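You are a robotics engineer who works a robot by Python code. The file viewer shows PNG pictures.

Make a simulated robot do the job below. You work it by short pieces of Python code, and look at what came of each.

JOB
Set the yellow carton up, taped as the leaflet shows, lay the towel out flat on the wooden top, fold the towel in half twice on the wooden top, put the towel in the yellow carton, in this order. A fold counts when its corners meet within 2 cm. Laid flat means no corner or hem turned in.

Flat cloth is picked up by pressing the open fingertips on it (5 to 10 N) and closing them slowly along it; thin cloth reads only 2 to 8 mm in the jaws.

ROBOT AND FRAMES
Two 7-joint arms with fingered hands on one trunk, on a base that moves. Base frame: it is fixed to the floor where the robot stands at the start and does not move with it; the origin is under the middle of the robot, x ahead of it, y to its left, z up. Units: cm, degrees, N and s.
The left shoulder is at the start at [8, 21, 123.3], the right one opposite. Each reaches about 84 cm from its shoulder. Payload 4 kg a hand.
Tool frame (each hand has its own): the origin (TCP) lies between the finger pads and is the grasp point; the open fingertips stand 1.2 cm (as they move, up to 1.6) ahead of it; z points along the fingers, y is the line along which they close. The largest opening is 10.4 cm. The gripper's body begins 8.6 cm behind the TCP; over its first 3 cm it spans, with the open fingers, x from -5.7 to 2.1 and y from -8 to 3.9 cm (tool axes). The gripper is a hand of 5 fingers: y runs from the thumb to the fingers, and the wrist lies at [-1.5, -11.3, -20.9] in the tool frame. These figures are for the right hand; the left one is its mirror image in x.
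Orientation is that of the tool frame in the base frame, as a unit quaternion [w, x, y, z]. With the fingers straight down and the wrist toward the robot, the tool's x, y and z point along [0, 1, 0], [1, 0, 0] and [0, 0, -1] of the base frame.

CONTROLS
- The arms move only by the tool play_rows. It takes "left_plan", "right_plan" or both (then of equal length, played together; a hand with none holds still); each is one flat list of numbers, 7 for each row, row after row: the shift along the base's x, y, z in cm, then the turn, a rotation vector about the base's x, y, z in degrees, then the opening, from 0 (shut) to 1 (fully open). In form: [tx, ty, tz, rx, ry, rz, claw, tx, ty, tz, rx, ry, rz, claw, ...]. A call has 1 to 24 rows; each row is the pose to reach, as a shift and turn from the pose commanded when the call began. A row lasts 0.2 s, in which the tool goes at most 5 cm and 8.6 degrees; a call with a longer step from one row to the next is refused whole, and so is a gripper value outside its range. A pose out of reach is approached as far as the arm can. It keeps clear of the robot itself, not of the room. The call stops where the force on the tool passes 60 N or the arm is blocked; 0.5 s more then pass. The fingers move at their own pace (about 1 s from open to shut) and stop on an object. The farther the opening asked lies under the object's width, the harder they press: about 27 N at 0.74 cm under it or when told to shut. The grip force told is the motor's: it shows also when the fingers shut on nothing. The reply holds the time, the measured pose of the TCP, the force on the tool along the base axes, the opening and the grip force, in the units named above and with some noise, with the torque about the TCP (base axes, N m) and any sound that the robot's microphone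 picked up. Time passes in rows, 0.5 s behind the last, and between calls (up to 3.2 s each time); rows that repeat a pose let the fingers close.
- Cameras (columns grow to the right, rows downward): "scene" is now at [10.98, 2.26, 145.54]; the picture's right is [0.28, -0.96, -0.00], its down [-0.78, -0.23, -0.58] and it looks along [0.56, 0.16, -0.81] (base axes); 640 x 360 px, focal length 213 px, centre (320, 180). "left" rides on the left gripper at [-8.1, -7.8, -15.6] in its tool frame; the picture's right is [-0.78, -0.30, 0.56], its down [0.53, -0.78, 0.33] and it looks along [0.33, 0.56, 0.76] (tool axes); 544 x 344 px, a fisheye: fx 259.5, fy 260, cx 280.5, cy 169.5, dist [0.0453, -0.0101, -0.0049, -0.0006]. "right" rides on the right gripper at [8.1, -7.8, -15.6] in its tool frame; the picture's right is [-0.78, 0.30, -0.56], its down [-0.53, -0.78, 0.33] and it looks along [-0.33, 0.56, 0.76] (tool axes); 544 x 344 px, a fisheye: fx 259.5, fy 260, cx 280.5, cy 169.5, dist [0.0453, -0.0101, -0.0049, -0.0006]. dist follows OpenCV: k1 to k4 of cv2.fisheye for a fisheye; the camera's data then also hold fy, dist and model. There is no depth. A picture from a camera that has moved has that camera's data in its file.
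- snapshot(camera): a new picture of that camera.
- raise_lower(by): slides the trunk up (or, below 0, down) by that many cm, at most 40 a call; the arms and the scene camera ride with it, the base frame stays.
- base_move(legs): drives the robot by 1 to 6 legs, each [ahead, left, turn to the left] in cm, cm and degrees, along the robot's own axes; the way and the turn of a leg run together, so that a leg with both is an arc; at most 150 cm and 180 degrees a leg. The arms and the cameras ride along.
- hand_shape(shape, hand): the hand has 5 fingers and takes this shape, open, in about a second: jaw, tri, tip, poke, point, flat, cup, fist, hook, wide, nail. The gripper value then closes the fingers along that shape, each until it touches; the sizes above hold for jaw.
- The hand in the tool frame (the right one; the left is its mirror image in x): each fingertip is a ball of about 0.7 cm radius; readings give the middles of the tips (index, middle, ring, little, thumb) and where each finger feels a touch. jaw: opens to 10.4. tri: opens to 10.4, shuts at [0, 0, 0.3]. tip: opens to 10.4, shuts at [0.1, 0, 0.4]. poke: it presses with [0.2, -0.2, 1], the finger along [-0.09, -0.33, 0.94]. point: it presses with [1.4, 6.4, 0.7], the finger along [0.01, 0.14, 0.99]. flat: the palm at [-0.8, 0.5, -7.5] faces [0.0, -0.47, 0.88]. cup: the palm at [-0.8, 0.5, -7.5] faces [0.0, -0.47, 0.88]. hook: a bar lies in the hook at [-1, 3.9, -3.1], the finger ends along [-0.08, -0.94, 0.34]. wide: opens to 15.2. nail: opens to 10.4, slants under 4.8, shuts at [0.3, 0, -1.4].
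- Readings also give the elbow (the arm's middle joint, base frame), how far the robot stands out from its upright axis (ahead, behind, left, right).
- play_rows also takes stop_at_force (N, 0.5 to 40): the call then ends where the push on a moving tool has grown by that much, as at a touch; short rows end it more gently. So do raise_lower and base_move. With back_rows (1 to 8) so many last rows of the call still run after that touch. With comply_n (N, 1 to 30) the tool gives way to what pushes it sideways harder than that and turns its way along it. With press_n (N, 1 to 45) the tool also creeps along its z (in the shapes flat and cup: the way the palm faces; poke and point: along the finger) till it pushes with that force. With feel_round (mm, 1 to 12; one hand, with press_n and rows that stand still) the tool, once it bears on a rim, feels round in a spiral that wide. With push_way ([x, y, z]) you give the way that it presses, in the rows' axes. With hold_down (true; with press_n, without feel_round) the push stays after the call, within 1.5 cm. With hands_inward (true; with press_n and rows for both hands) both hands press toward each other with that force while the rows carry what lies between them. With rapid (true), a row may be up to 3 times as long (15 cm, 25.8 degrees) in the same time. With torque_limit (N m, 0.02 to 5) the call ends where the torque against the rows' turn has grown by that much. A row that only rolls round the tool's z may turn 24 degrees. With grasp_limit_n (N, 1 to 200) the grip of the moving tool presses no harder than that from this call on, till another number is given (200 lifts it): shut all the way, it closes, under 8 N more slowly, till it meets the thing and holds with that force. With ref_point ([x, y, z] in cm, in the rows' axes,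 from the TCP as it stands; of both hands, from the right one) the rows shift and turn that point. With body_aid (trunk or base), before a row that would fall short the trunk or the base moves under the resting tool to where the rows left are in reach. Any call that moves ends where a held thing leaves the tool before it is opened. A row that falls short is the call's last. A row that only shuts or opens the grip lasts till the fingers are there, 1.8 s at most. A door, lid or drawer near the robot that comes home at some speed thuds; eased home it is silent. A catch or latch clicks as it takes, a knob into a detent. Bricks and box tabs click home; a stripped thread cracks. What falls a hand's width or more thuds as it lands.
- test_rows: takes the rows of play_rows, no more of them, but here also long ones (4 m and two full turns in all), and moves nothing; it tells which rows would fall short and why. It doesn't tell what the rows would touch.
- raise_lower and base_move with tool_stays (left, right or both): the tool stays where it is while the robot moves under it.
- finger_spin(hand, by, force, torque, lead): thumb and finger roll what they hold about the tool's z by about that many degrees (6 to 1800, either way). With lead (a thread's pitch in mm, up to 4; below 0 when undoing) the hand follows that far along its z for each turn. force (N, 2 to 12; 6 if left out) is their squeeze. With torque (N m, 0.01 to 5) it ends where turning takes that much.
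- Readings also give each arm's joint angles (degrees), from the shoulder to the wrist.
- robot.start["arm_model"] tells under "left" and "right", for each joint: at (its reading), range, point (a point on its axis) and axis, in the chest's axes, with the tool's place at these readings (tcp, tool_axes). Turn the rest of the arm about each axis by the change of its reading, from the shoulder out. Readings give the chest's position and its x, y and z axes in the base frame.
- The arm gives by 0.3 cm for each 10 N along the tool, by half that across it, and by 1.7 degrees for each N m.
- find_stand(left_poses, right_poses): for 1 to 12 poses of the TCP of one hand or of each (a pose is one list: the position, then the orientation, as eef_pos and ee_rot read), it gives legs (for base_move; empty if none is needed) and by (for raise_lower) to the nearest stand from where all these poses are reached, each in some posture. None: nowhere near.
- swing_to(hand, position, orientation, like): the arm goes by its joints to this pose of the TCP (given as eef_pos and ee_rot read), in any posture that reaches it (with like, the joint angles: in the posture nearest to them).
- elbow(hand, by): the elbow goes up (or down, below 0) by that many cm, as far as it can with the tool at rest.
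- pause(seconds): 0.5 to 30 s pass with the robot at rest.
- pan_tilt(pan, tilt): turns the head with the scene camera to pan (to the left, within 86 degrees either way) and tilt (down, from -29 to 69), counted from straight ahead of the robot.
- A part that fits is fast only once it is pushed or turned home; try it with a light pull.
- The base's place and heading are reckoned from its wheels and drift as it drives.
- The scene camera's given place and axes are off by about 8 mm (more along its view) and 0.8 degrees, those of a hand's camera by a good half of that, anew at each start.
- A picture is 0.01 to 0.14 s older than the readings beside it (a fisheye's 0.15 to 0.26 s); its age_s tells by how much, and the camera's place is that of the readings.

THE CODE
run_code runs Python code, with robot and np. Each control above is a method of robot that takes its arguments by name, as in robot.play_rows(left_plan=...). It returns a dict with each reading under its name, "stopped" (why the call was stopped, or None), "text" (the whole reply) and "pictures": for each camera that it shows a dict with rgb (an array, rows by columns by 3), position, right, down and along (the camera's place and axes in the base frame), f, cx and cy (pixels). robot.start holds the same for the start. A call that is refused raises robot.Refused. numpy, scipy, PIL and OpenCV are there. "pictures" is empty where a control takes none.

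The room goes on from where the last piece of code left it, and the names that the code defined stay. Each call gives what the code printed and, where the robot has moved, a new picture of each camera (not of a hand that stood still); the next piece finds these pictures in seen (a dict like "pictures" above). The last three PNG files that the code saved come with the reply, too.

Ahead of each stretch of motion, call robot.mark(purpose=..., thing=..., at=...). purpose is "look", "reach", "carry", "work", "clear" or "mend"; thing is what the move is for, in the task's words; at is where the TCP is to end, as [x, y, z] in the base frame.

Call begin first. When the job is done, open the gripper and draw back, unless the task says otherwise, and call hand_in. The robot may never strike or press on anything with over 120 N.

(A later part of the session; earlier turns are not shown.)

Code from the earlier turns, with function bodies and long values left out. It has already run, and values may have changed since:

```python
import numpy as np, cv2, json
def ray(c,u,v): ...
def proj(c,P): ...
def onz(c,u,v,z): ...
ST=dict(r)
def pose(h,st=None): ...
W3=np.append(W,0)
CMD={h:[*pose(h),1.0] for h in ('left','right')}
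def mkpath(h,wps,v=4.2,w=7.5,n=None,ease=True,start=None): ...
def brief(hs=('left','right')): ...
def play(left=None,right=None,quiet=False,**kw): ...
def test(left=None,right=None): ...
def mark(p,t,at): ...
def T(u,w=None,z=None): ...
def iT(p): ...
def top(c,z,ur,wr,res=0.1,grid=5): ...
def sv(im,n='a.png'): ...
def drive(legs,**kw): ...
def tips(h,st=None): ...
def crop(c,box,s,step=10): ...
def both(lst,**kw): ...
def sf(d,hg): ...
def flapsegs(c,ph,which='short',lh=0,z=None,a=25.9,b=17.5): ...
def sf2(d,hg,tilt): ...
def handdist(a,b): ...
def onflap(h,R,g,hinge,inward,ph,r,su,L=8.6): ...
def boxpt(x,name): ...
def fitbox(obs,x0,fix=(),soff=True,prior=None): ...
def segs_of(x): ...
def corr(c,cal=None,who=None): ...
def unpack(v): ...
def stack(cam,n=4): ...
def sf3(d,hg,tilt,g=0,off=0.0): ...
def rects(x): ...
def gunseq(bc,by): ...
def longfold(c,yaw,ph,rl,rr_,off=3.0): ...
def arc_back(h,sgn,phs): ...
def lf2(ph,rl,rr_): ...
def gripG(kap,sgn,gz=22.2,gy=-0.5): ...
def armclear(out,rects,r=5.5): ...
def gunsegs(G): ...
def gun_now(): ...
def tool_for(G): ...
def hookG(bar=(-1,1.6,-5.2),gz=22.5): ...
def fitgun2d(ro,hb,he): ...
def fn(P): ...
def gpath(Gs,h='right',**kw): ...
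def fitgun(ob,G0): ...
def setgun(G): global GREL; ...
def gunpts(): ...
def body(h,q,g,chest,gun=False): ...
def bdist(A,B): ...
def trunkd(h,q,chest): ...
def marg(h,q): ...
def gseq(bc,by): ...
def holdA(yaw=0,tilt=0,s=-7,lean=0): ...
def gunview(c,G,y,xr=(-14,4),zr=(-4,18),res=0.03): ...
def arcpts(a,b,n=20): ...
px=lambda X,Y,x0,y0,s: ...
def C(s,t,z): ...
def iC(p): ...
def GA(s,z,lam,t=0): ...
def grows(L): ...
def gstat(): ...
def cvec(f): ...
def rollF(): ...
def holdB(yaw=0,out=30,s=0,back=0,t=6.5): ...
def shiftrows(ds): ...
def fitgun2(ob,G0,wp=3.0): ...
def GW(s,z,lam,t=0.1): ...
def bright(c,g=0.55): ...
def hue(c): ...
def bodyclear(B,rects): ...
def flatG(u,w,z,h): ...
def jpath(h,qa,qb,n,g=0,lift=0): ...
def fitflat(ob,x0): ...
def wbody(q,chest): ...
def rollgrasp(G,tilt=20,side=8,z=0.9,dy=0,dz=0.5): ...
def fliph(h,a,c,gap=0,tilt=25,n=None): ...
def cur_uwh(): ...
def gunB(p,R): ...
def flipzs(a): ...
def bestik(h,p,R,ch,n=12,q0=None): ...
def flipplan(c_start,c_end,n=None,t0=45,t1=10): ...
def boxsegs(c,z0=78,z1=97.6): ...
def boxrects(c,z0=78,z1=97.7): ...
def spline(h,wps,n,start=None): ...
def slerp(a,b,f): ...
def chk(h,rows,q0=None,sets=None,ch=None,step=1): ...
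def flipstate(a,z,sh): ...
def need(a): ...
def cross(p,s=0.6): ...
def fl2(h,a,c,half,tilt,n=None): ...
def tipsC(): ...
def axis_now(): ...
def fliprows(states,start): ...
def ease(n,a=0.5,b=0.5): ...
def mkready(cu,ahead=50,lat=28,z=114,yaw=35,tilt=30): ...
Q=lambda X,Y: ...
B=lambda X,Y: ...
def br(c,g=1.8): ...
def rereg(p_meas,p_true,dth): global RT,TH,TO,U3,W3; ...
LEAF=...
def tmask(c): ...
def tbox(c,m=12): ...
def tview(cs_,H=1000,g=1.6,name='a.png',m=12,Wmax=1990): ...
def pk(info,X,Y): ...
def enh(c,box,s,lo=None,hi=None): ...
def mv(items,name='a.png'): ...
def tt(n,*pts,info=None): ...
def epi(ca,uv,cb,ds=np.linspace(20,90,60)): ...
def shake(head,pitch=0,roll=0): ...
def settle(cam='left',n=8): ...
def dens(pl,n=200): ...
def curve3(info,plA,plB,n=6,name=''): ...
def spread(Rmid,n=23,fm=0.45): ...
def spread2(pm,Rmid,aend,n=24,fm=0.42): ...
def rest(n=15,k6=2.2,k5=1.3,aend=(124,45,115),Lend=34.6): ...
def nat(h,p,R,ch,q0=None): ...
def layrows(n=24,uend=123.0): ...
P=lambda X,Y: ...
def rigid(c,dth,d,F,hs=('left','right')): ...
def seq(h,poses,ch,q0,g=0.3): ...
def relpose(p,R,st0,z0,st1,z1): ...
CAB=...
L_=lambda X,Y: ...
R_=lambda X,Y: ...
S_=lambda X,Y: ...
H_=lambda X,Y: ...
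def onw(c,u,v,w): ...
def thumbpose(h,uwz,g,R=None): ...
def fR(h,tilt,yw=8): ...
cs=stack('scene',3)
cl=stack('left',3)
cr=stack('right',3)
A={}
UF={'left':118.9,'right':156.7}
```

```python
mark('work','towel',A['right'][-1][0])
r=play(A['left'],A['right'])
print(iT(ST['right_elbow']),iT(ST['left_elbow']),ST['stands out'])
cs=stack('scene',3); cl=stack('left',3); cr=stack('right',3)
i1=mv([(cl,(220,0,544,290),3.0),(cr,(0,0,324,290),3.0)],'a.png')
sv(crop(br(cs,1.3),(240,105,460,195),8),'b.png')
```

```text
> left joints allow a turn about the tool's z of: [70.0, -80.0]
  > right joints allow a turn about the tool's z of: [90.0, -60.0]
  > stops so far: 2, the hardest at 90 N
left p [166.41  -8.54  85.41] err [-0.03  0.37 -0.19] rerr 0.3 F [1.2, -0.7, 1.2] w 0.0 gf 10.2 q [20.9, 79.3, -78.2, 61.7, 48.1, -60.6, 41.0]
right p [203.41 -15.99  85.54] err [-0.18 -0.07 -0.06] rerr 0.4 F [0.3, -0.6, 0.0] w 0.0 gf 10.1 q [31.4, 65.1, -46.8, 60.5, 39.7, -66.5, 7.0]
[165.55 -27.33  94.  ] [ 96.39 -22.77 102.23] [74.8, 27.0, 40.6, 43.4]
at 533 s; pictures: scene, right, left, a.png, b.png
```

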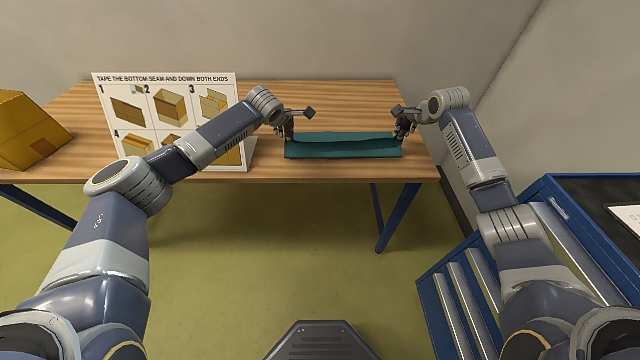

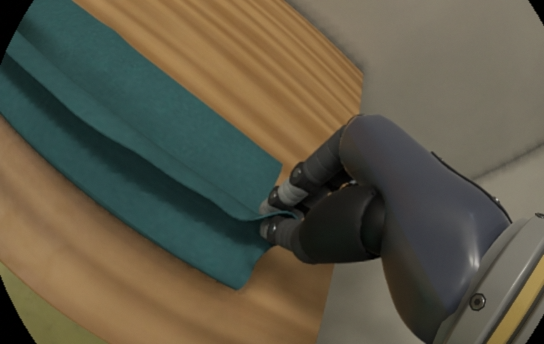

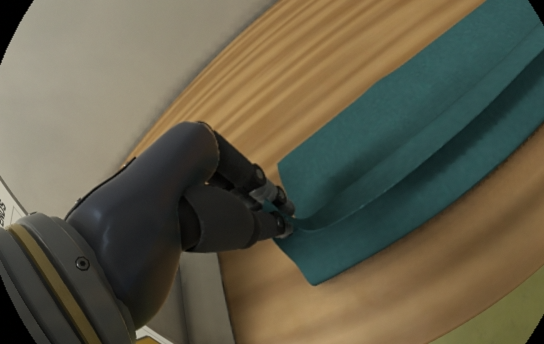

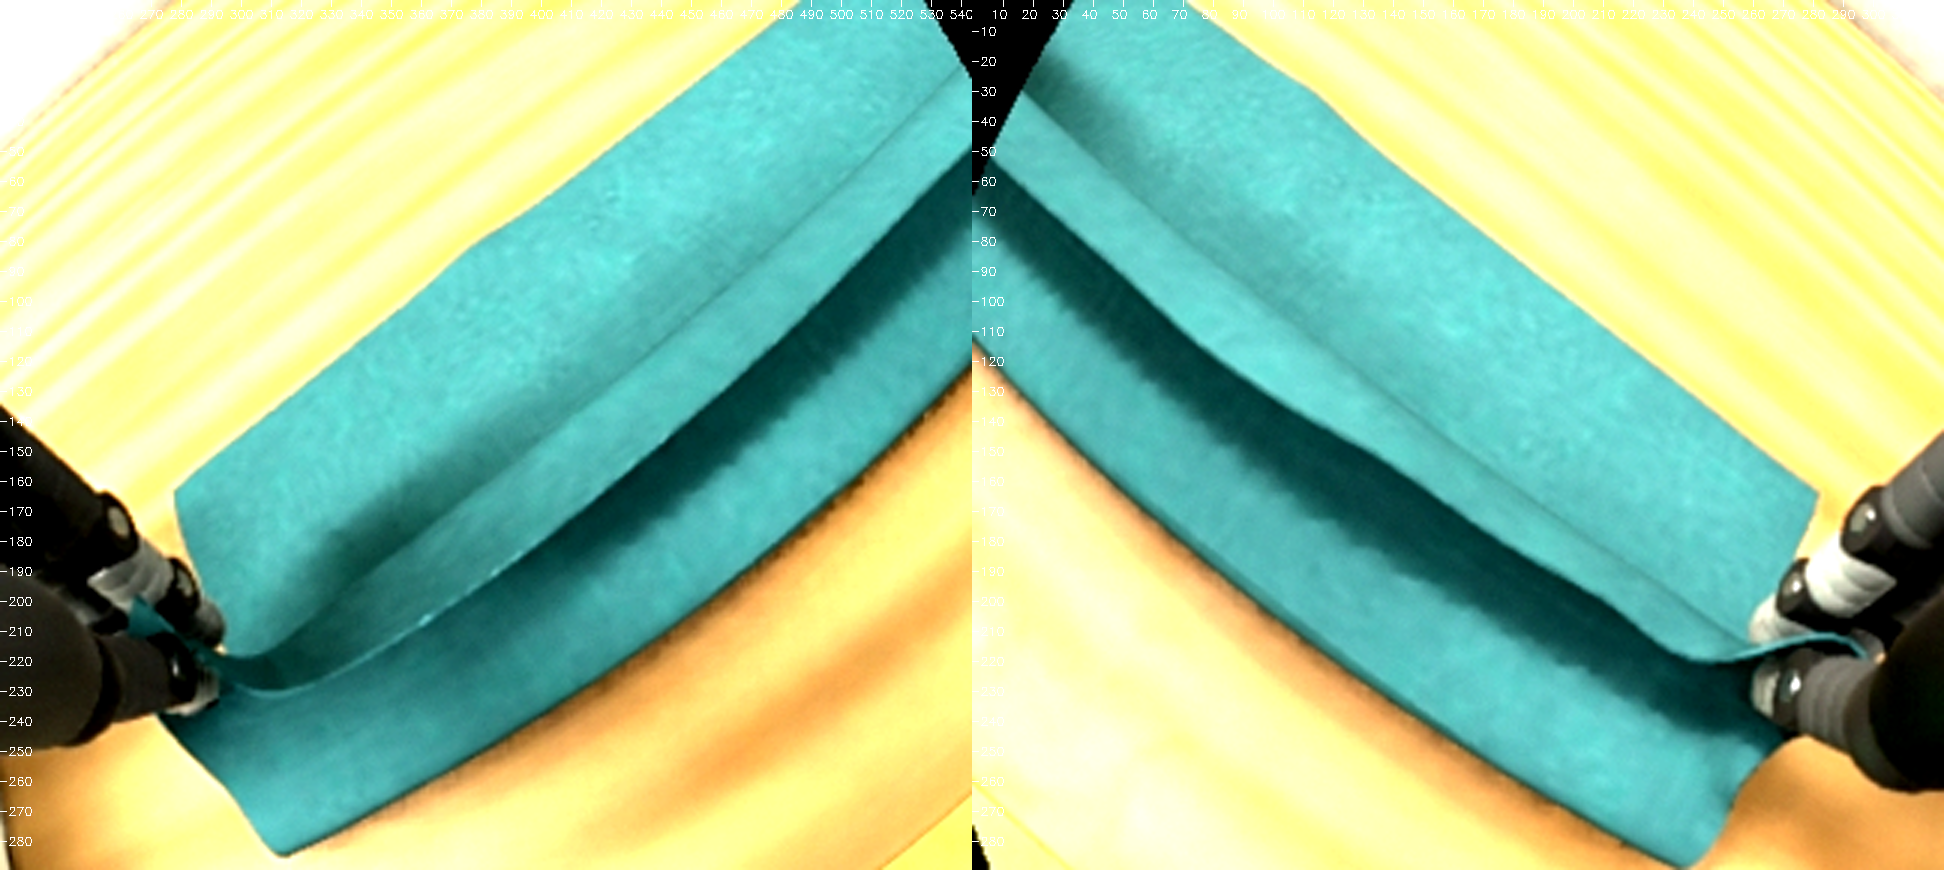

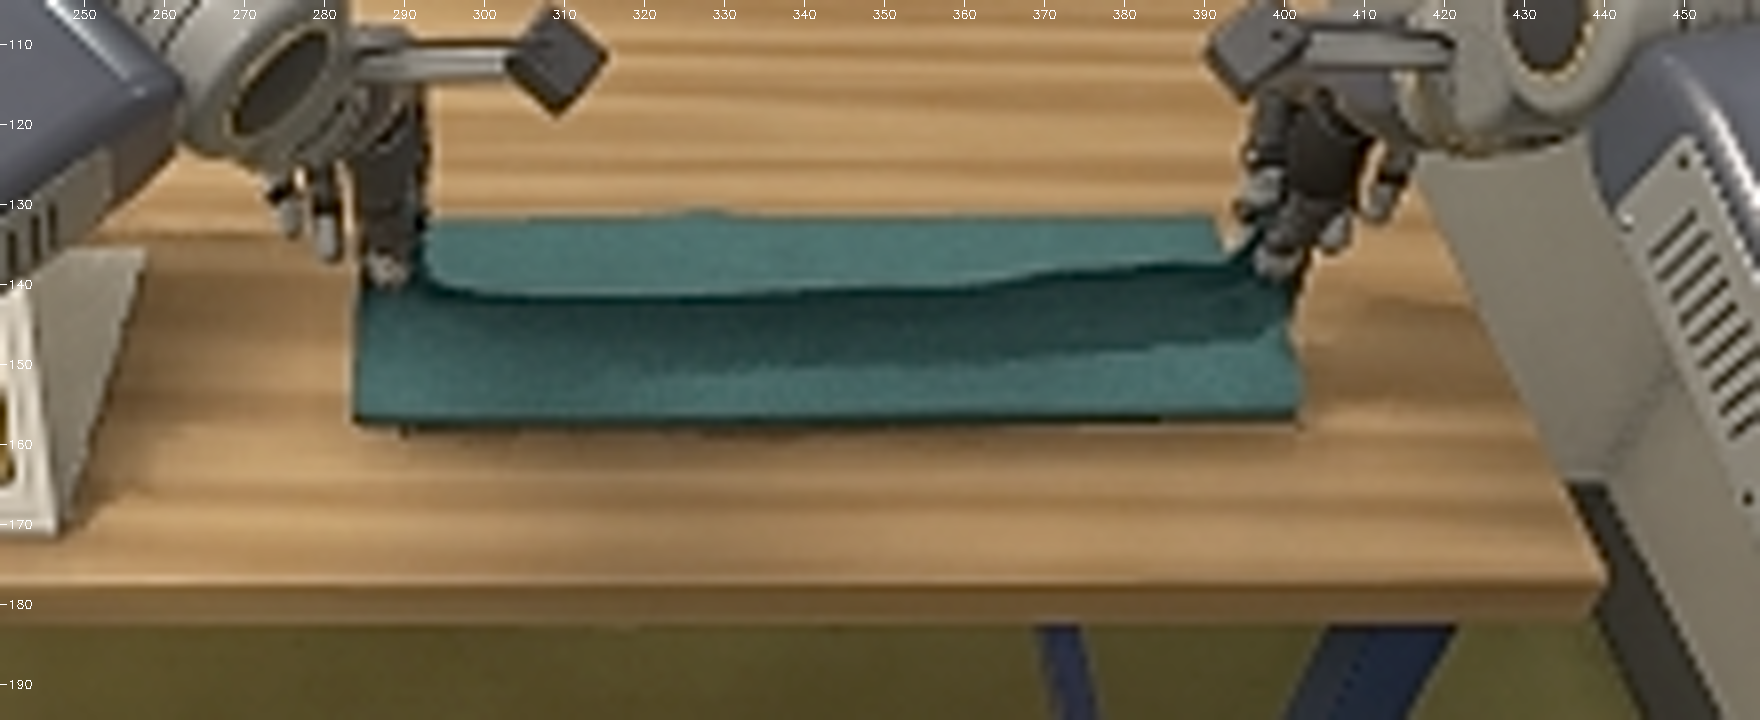

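```python
mark('work','towel',CMD['right'][0]+6.5*W3)
r=drive([[6.5,0,0]])
print(iT(pose('left')[0]),iT(pose('right')[0]),iT(ST['right_elbow']),ST['stands out']); brief()
cs=stack('scene',3); cl=stack('left',3); cr=stack('right',3)
i1=mv([(cl,(220,20,544,330),2.9),(cr,(0,20,324,330),2.9)],'a.png')
sv(crop(br(cs,1.3),(240,115,460,205),8),'b.png')
sv(top(br(cs,1.3),78.3,(108,172),(-3,32),0.04,5),'c.png')
```

```text
> stops so far: 2, the hardest at 90 N
None [163.86, -73.73, 78.3] [129.41 -51.32   0.  ]
[119.03  19.37  85.42] [156.81  19.52  85.62] [166.07 -20.96  94.21] [74.7, 27.0, 40.6, 43.4]
left p [167.91  -2.4   85.42] err [0. 0. 0.] rerr 0.0 F [1.0, 0.5, 0.2] w 0.0 gf 10.0 q [21.0, 79.3, -78.2, 61.8, 47.9, -60.6, 41.1]
right p [204.94  -9.85  85.62] err [0. 0. 0.] rerr 0.0 F [-0.8, -0.4, -0.8] w 0.0 gf 10.0 q [31.5, 65.0, -46.9, 60.6, 39.6, -66.5, 7.0]
at 537 s; pictures: scene, right, left, a.png, b.png, c.png
```

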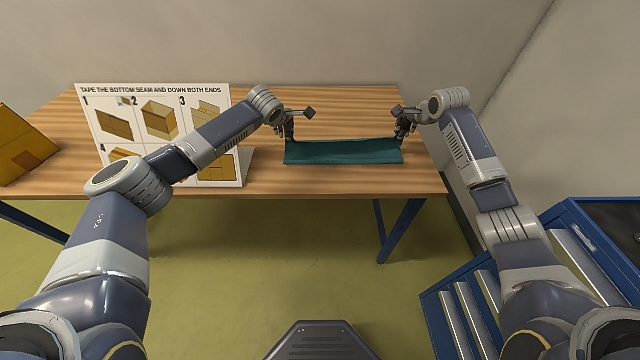

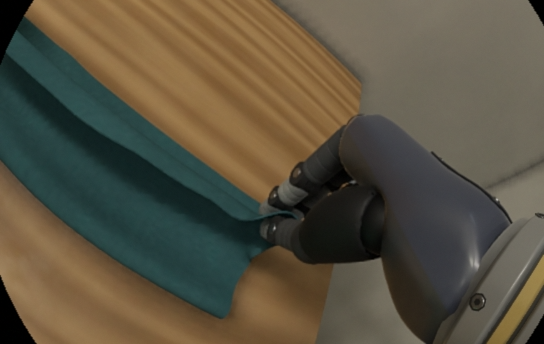

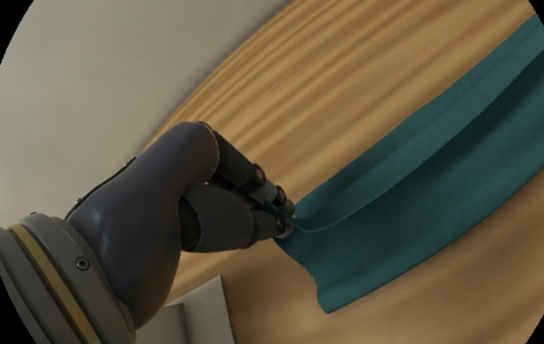

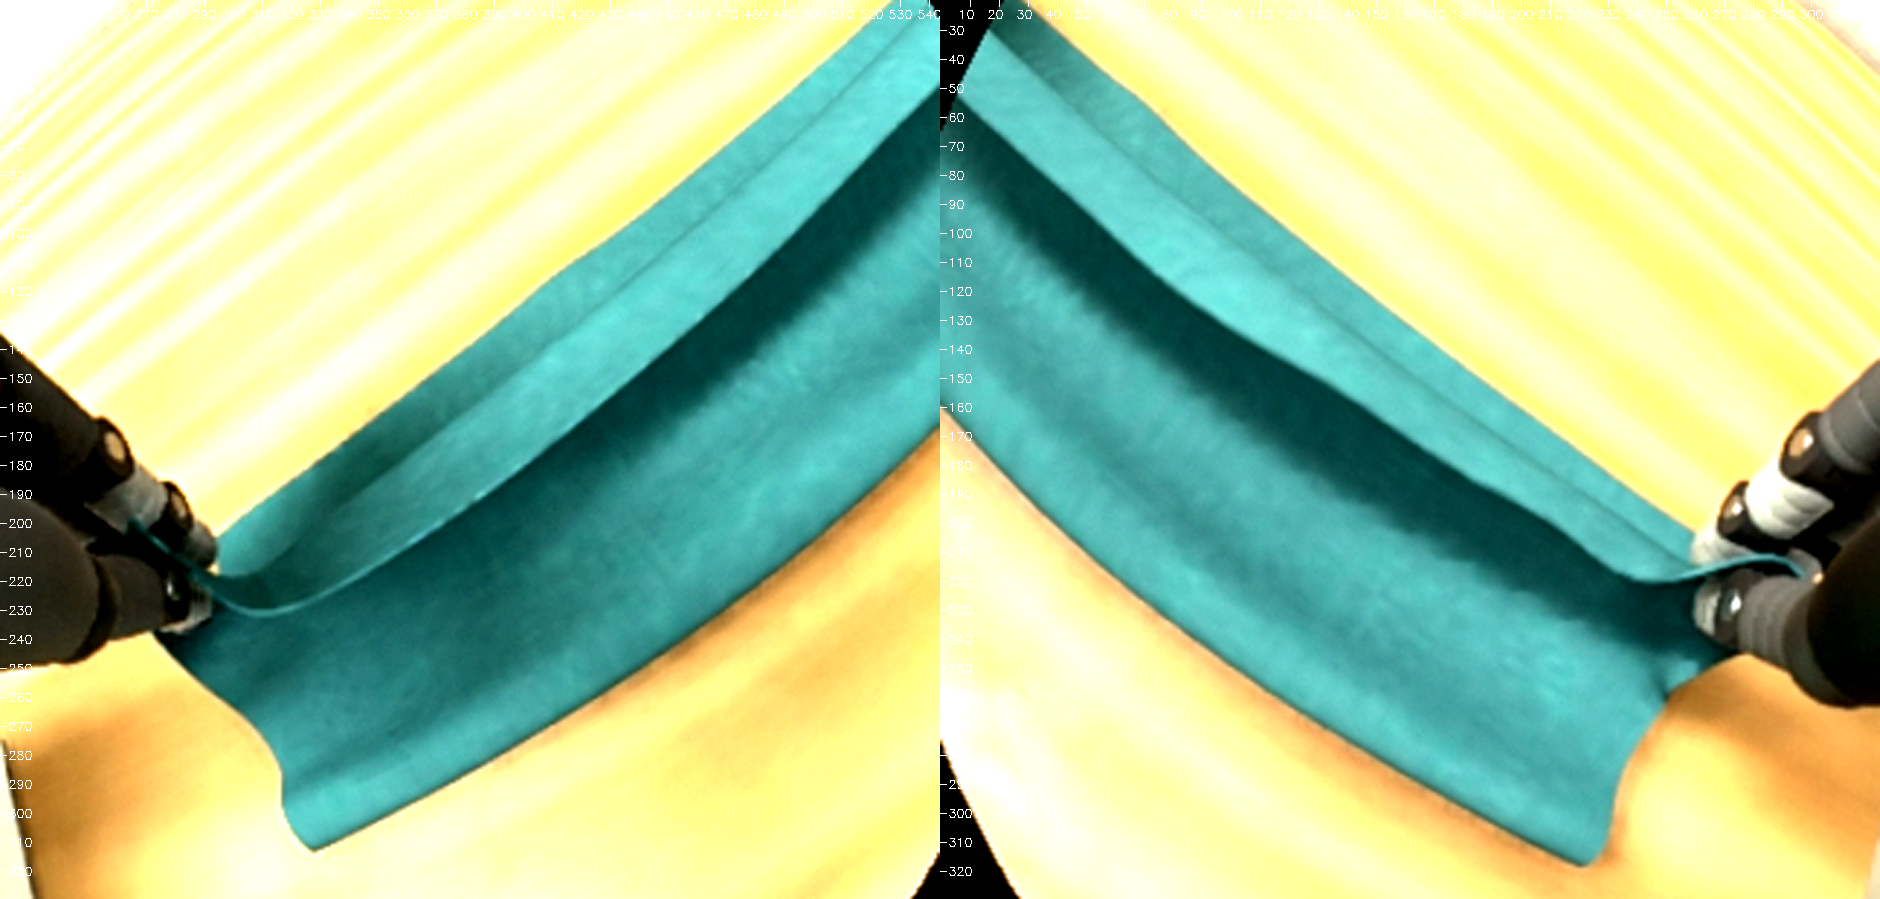

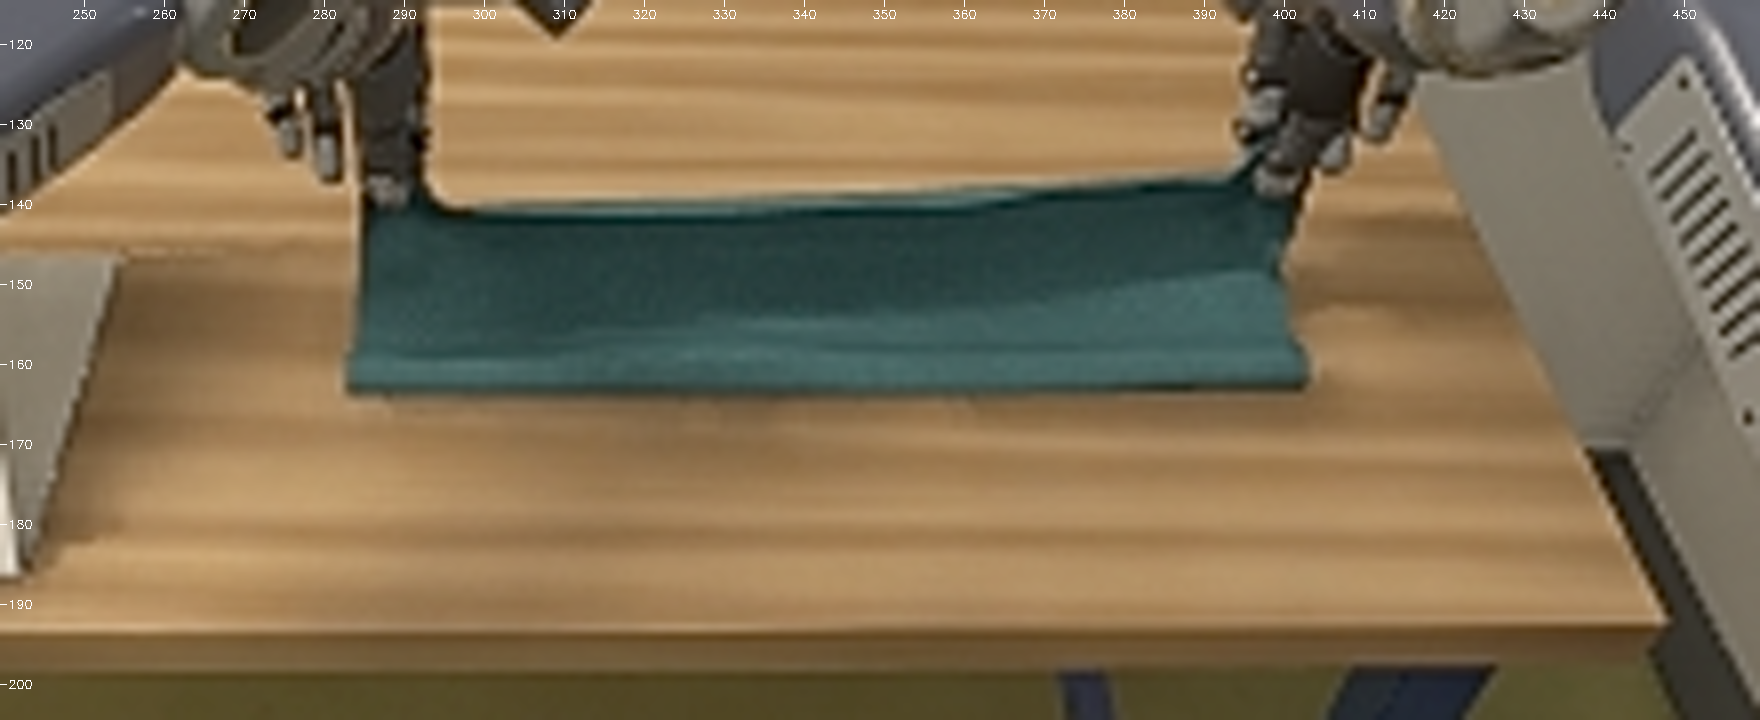

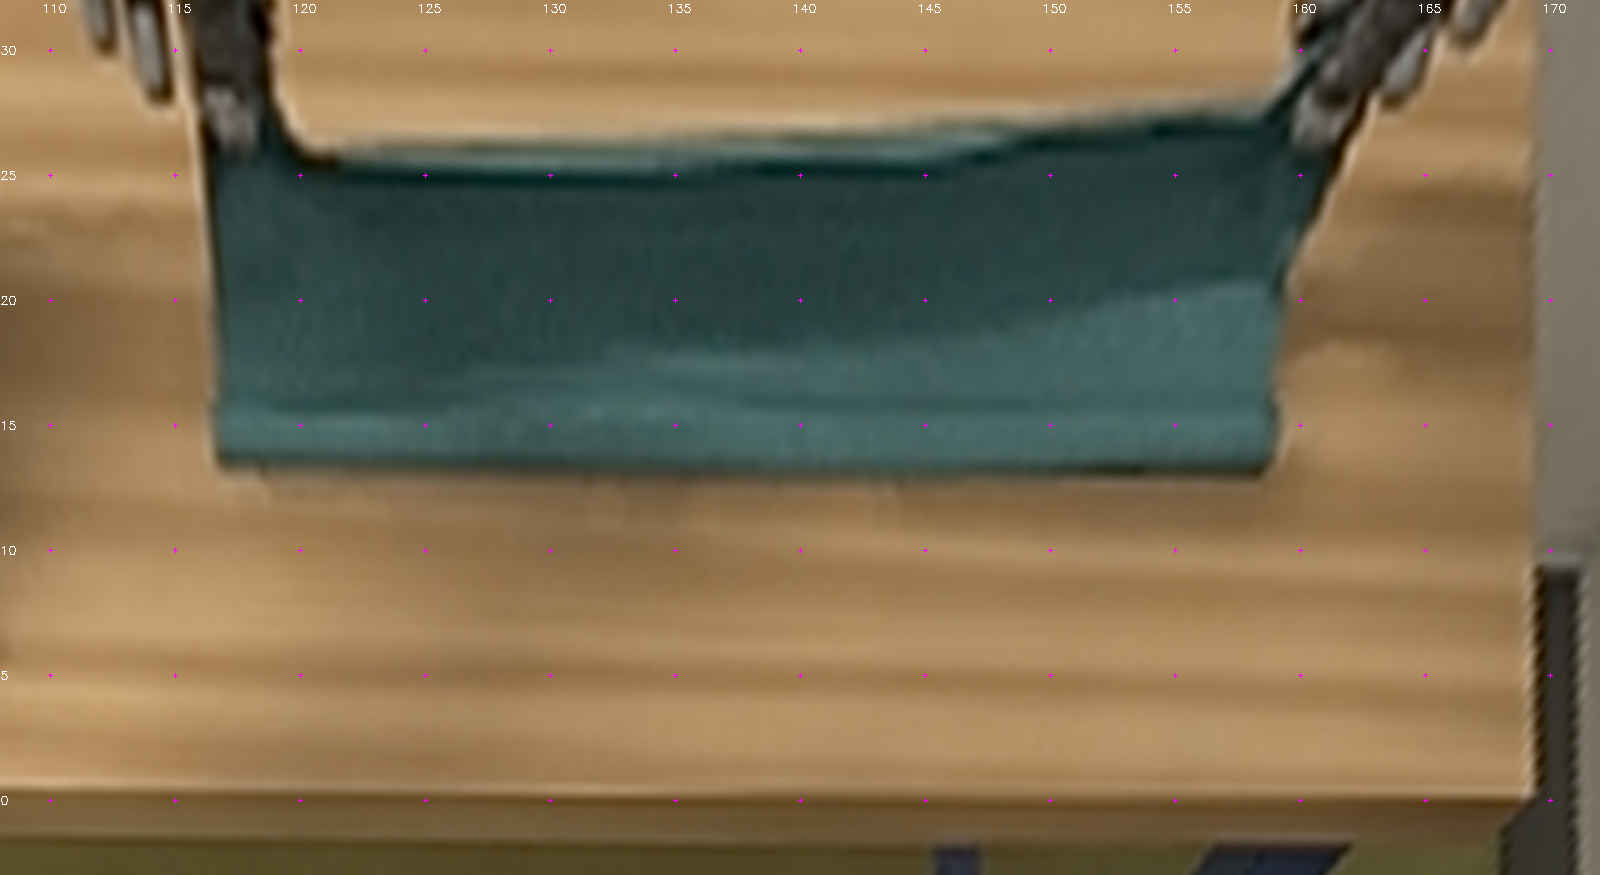

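```python
def edge(c,pts,z): return np.array([iT(onz(c,*p,z))[:2] for p in pts]).round(1).tolist()
inf=[(cl,(220,20,544,330),2.9,0),(cr,(0,20,324,330),2.9,940)]
def E(inf,pts,z): return [iT(onz(*pk(inf,*p),z))[:2].round(1).tolist() for p in pts]
print('far L',E(inf,[(220,538),(350,437),(500,325),(700,175),(850,48)],78.3))
print('far R',E(inf,[(1690,533),(1500,385),(1300,232),(1100,68)],78.3))
print('crease L',E(inf,[(315,851),(500,755),(700,630),(900,465)],78.5))
print('crease R',E(inf,[(1585,866),(1400,775),(1200,648),(1000,470)],78.5))
for c in (cl,cr): print(iT(c['position']))
sv(np.vstack([top(br(c,1.3),78.3,(110,166),(8,30),0.035,5) for c in (cl,cr)]),'c.png')
```

```text
far L [[117.6, 24.7], [123.6, 25.0], [130.1, 24.9], [139.2, 24.6], [148.4, 24.6]]
far R [[157.6, 24.8], [149.1, 25.1], [140.3, 25.1], [129.1, 25.0]]
crease L [[116.6, 13.2], [122.8, 13.2], [129.2, 13.0], [136.5, 13.0]]
crease R [[158.6, 12.9], [152.7, 12.7], [146.5, 12.7], [139.0, 12.8]]
[126.72   9.87  99.96]
[149.53  10.33  99.79]
at 537 s; pictures: c.png
```

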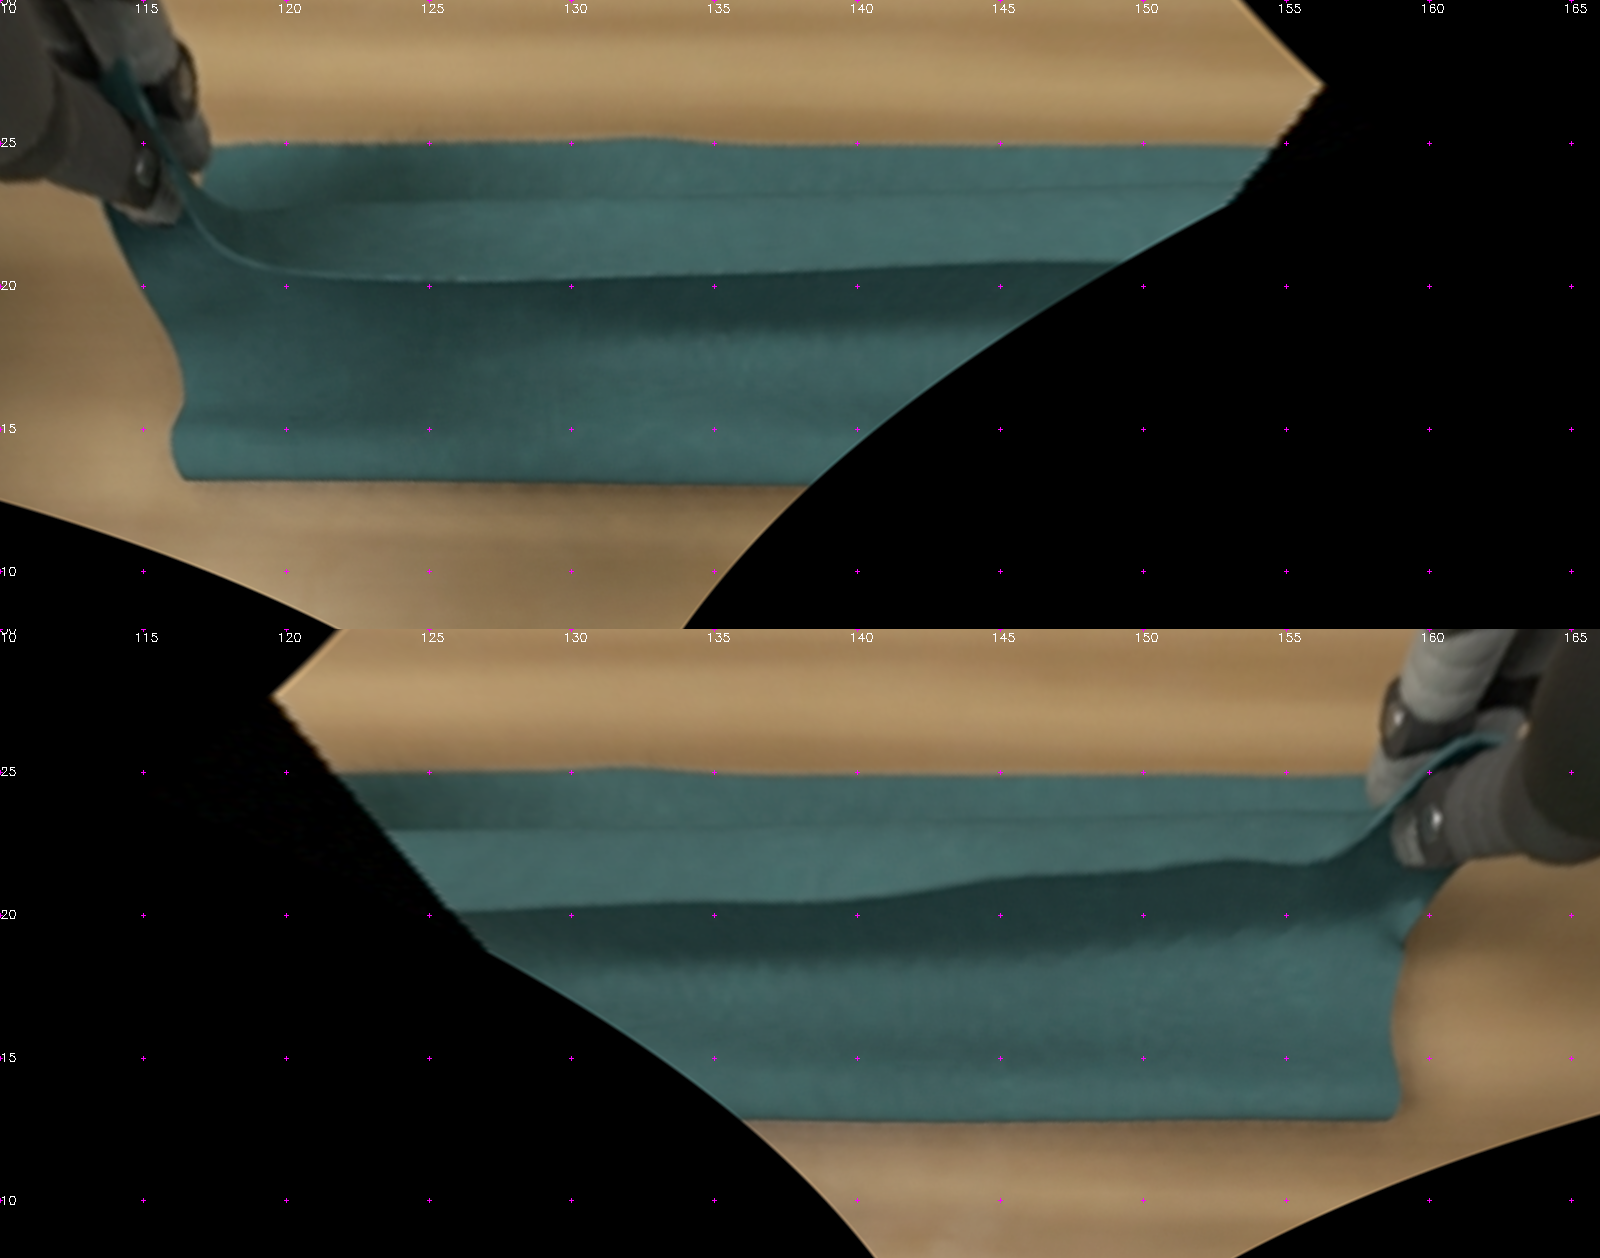

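```python
def onu(c,x,y,u):
    o,d=ray(c,x,y); o=iT(o); d=RT.inv().apply(d); return o+d*(u-o[0])/d[0]
Lh=[(315,851),(297,835),(284,808),(281,790),(283,772),(272,745),(250,718),(215,692),(180,662),(158,635)]
Rh=[(1590,866),(1608,845),(1613,810),(1618,775),(1632,742),(1655,712),(1690,680),(1725,660),(1750,655)]
for u in (116.7,117.0,117.3): print(u,[onu(*pk(inf,*p),u)[1:].round(1).tolist() for p in Lh])
for u in (158.2,158.5,158.8): print(u,[onu(*pk(inf,*p),u)[1:].round(1).tolist() for p in Rh])
i2=mv([(cl,(250,185,340,245),10),(cr,(225,185,315,245),10)],'a.png')
for h,c in(('left',cl),('right',cr)): print(h,np.array([iT(t) for t in tips(h)]).round(2).tolist(),proj(c,tips(h)).round(0).tolist())
```

```text
116.7 [[13.2, 78.7], [13.7, 79.4], [14.6, 79.6], [15.2, 79.3], [15.8, 78.7], [16.8, 78.8], [17.6, 79.5], [18.3, 81.1], [19.1, 82.5], [19.8, 83.2]]
117.0 [[13.1, 79.3], [13.6, 80.0], [14.4, 80.2], [15.0, 79.9], [15.7, 79.4], [16.6, 79.4], [17.4, 80.2], [18.1, 81.7], [18.8, 83.0], [19.5, 83.7]]
117.3 [[13.0, 80.0], [13.5, 80.7], [14.3, 80.8], [14.9, 80.6], [15.5, 80.0], [16.4, 80.0], [17.2, 80.8], [17.8, 82.2], [18.5, 83.6], [19.2, 84.2]]
158.2 [[12.8, 79.7], [13.4, 80.3], [14.5, 79.7], [15.7, 79.1], [16.8, 79.1], [17.7, 79.9], [18.5, 81.4], [18.8, 83.0], [18.7, 84.2]]
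158.5 [[12.9, 79.0], [13.6, 79.6], [14.7, 79.0], [15.8, 78.4], [17.0, 78.4], [17.9, 79.2], [18.8, 80.7], [19.1, 82.4], [19.0, 83.7]]
158.8 [[13.0, 78.3], [13.7, 79.0], [14.8, 78.4], [16.0, 77.7], [17.2, 77.7], [18.2, 78.5], [19.1, 80.1], [19.4, 81.8], [19.3, 83.1]]
left [[119.76, 20.03, 84.99], [117.96, 19.82, 84.83], [116.34, 19.51, 85.47], [114.85, 19.75, 86.64], [118.96, 18.9, 84.86]] [[289.0, 211.0], [273.0, 226.0], [254.0, 238.0], [229.0, 241.0], [287.0, 229.0]]
right [[156.15, 19.86, 85.18], [157.87, 19.83, 85.23], [159.62, 19.74, 85.58], [161.06, 19.89, 86.82], [156.88, 18.88, 85.13]] [[270.0, 215.0], [288.0, 228.0], [308.0, 239.0], [333.0, 243.0], [273.0, 232.0]]
at 537 s; pictures: a.png
```

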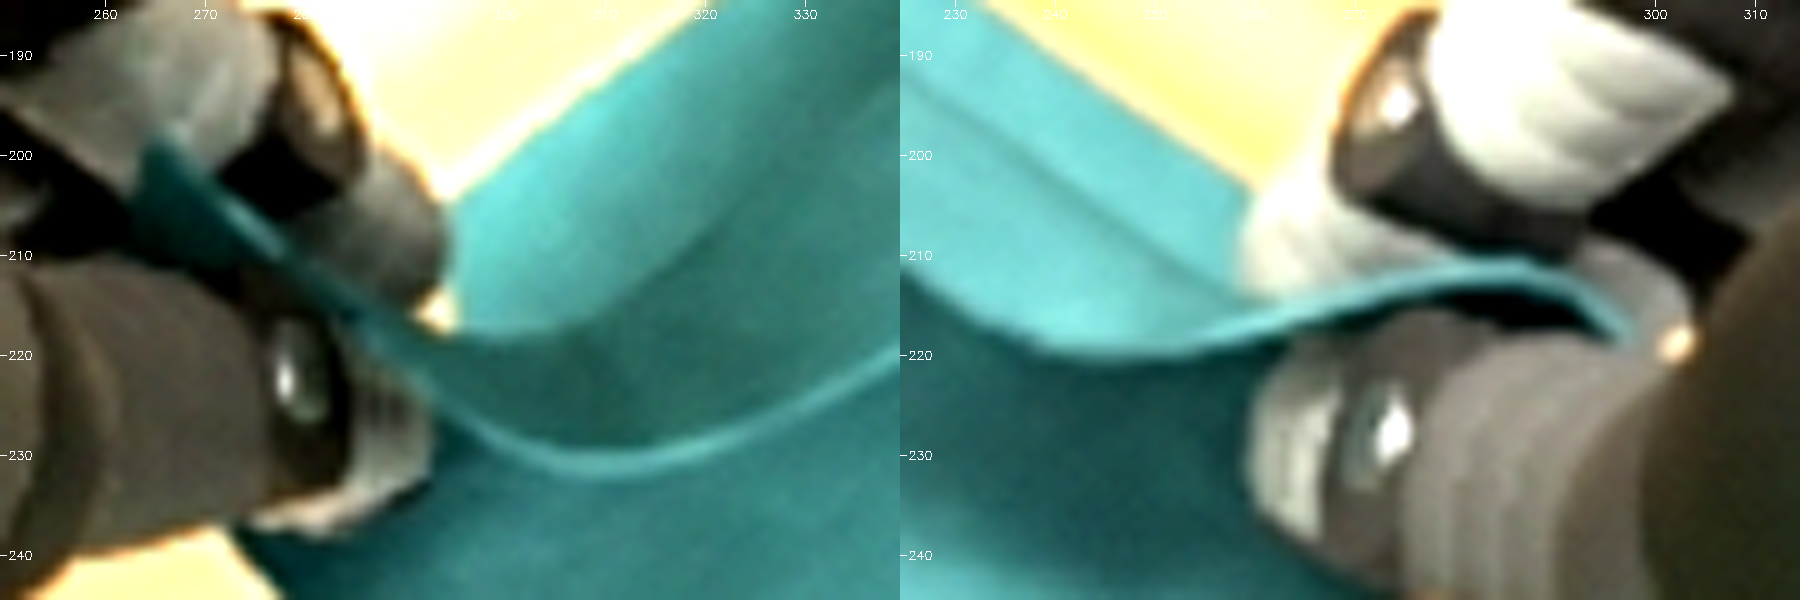

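```python
A={}
for h,sg in(('left',-1),('right',1)):
    u=iT(CMD[h][0])[0]; dw=0.15 if h=='right' else 0
    A[h]=spline(h,[(T(u,18.7+dw,84.5),fR(h,5,4),0),(T(u-0.05*sg,19.5+dw,82.9),fR(h,2,4),0),(T(u-0.1*sg,20.7+dw,81.5),fR(h,0,4),0),(T(u-0.15*sg,21.5+dw,80.7),fR(h,-2,4),0)],10)
    o=chk(h,A[h],None,{'leaf':LEAF,'cab':CAB})
t=test(A['left'],A['right'])
if 'every row' in t['text']:
    mark('work','towel',A['right'][-1][0])
    r=play(A['left'],A['right'])
    cs=stack('scene',3); cl=stack('left',3); cr=stack('right',3)
    inf=mv([(cl,(220,20,544,330),2.9),(cr,(0,20,324,330),2.9)],'a.png')
    sv(crop(br(cs,1.3),(240,115,460,205),8),'b.png')
    sv(np.vstack([top(br(c,1.3),78.3,(110,166),(8,30),0.035,5) for c in (cl,cr)]),'c.png')
```

```text
left max step 0.8 1.2
left ep 0.0 marg [45, 46, 47, 47, 47, 47, 47, 43, 40, 38] q [ 11.  77. -72.  40.  53. -59.  27.]
    leaf [8.3, 8.3, 8.3, 8.3, 8.2, 8.1, 8.0, 7.6, 7.3, 7.1]
    cab [51.5, 51.4, 51.5, 51.7, 52.0, 52.3, 52.5, 52.8, 53.1, 53.3]
right max step 0.8 1.3
right ep 0.0 marg [49, 49, 49, 49, 49, 49, 46, 43, 39, 37] q [ 23.  70. -48.  39.  44. -63.   1.]
    leaf [41.9, 41.9, 41.8, 41.7, 41.5, 41.5, 41.4, 41.4, 41.3, 41.3]
    cab [3.1, 3.0, 3.2, 3.5, 3.9, 4.3, 4.7, 5.2, 5.7, 6.0]
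every row is in reach
left fingertips at the last pose, as now bent (base frame): [[169.3, 0.0, 80.2], [167.6, 0.3, 80.1], [165.9, 0.4, 80.7], [164.6, 1.0, 81.9], [168.3, -0.8, 80.4]]
right fingertips at the last pose, as now bent (base frame): [[204.6, -7.2, 80.2], [206.3, -7.6, 80.3], [207.9, -8.0, 80.6], [209.5, -7.9, 81.9], [205.1, -8.3, 80.3]]
  > left joints allow a turn about the tool's z of: [50.0, -50.0]
  > right joints allow a turn about the tool's z of: [70.0, -30.0]
  > stops so far: 2, the hardest at 90 N
left p [168.45  -0.38  80.73] err [-0.04 -0.04  0.03] rerr 0.2 F [-0.3, 0.2, 0.7] w 0.0 gf 9.5 q [11.6, 78.0, -75.6, 41.8, 55.1, -58.8, 29.1]
right p [205.05  -7.61  80.76] err [-0.17  0.12  0.06] rerr 0.5 F [0.7, 0.2, 0.6] w 0.0 gf 10.5 q [23.3, 69.2, -46.1, 41.2, 42.3, -63.6, 1.4]
at 543 s; pictures: scene, right, left, a.png, b.png, c.png
```

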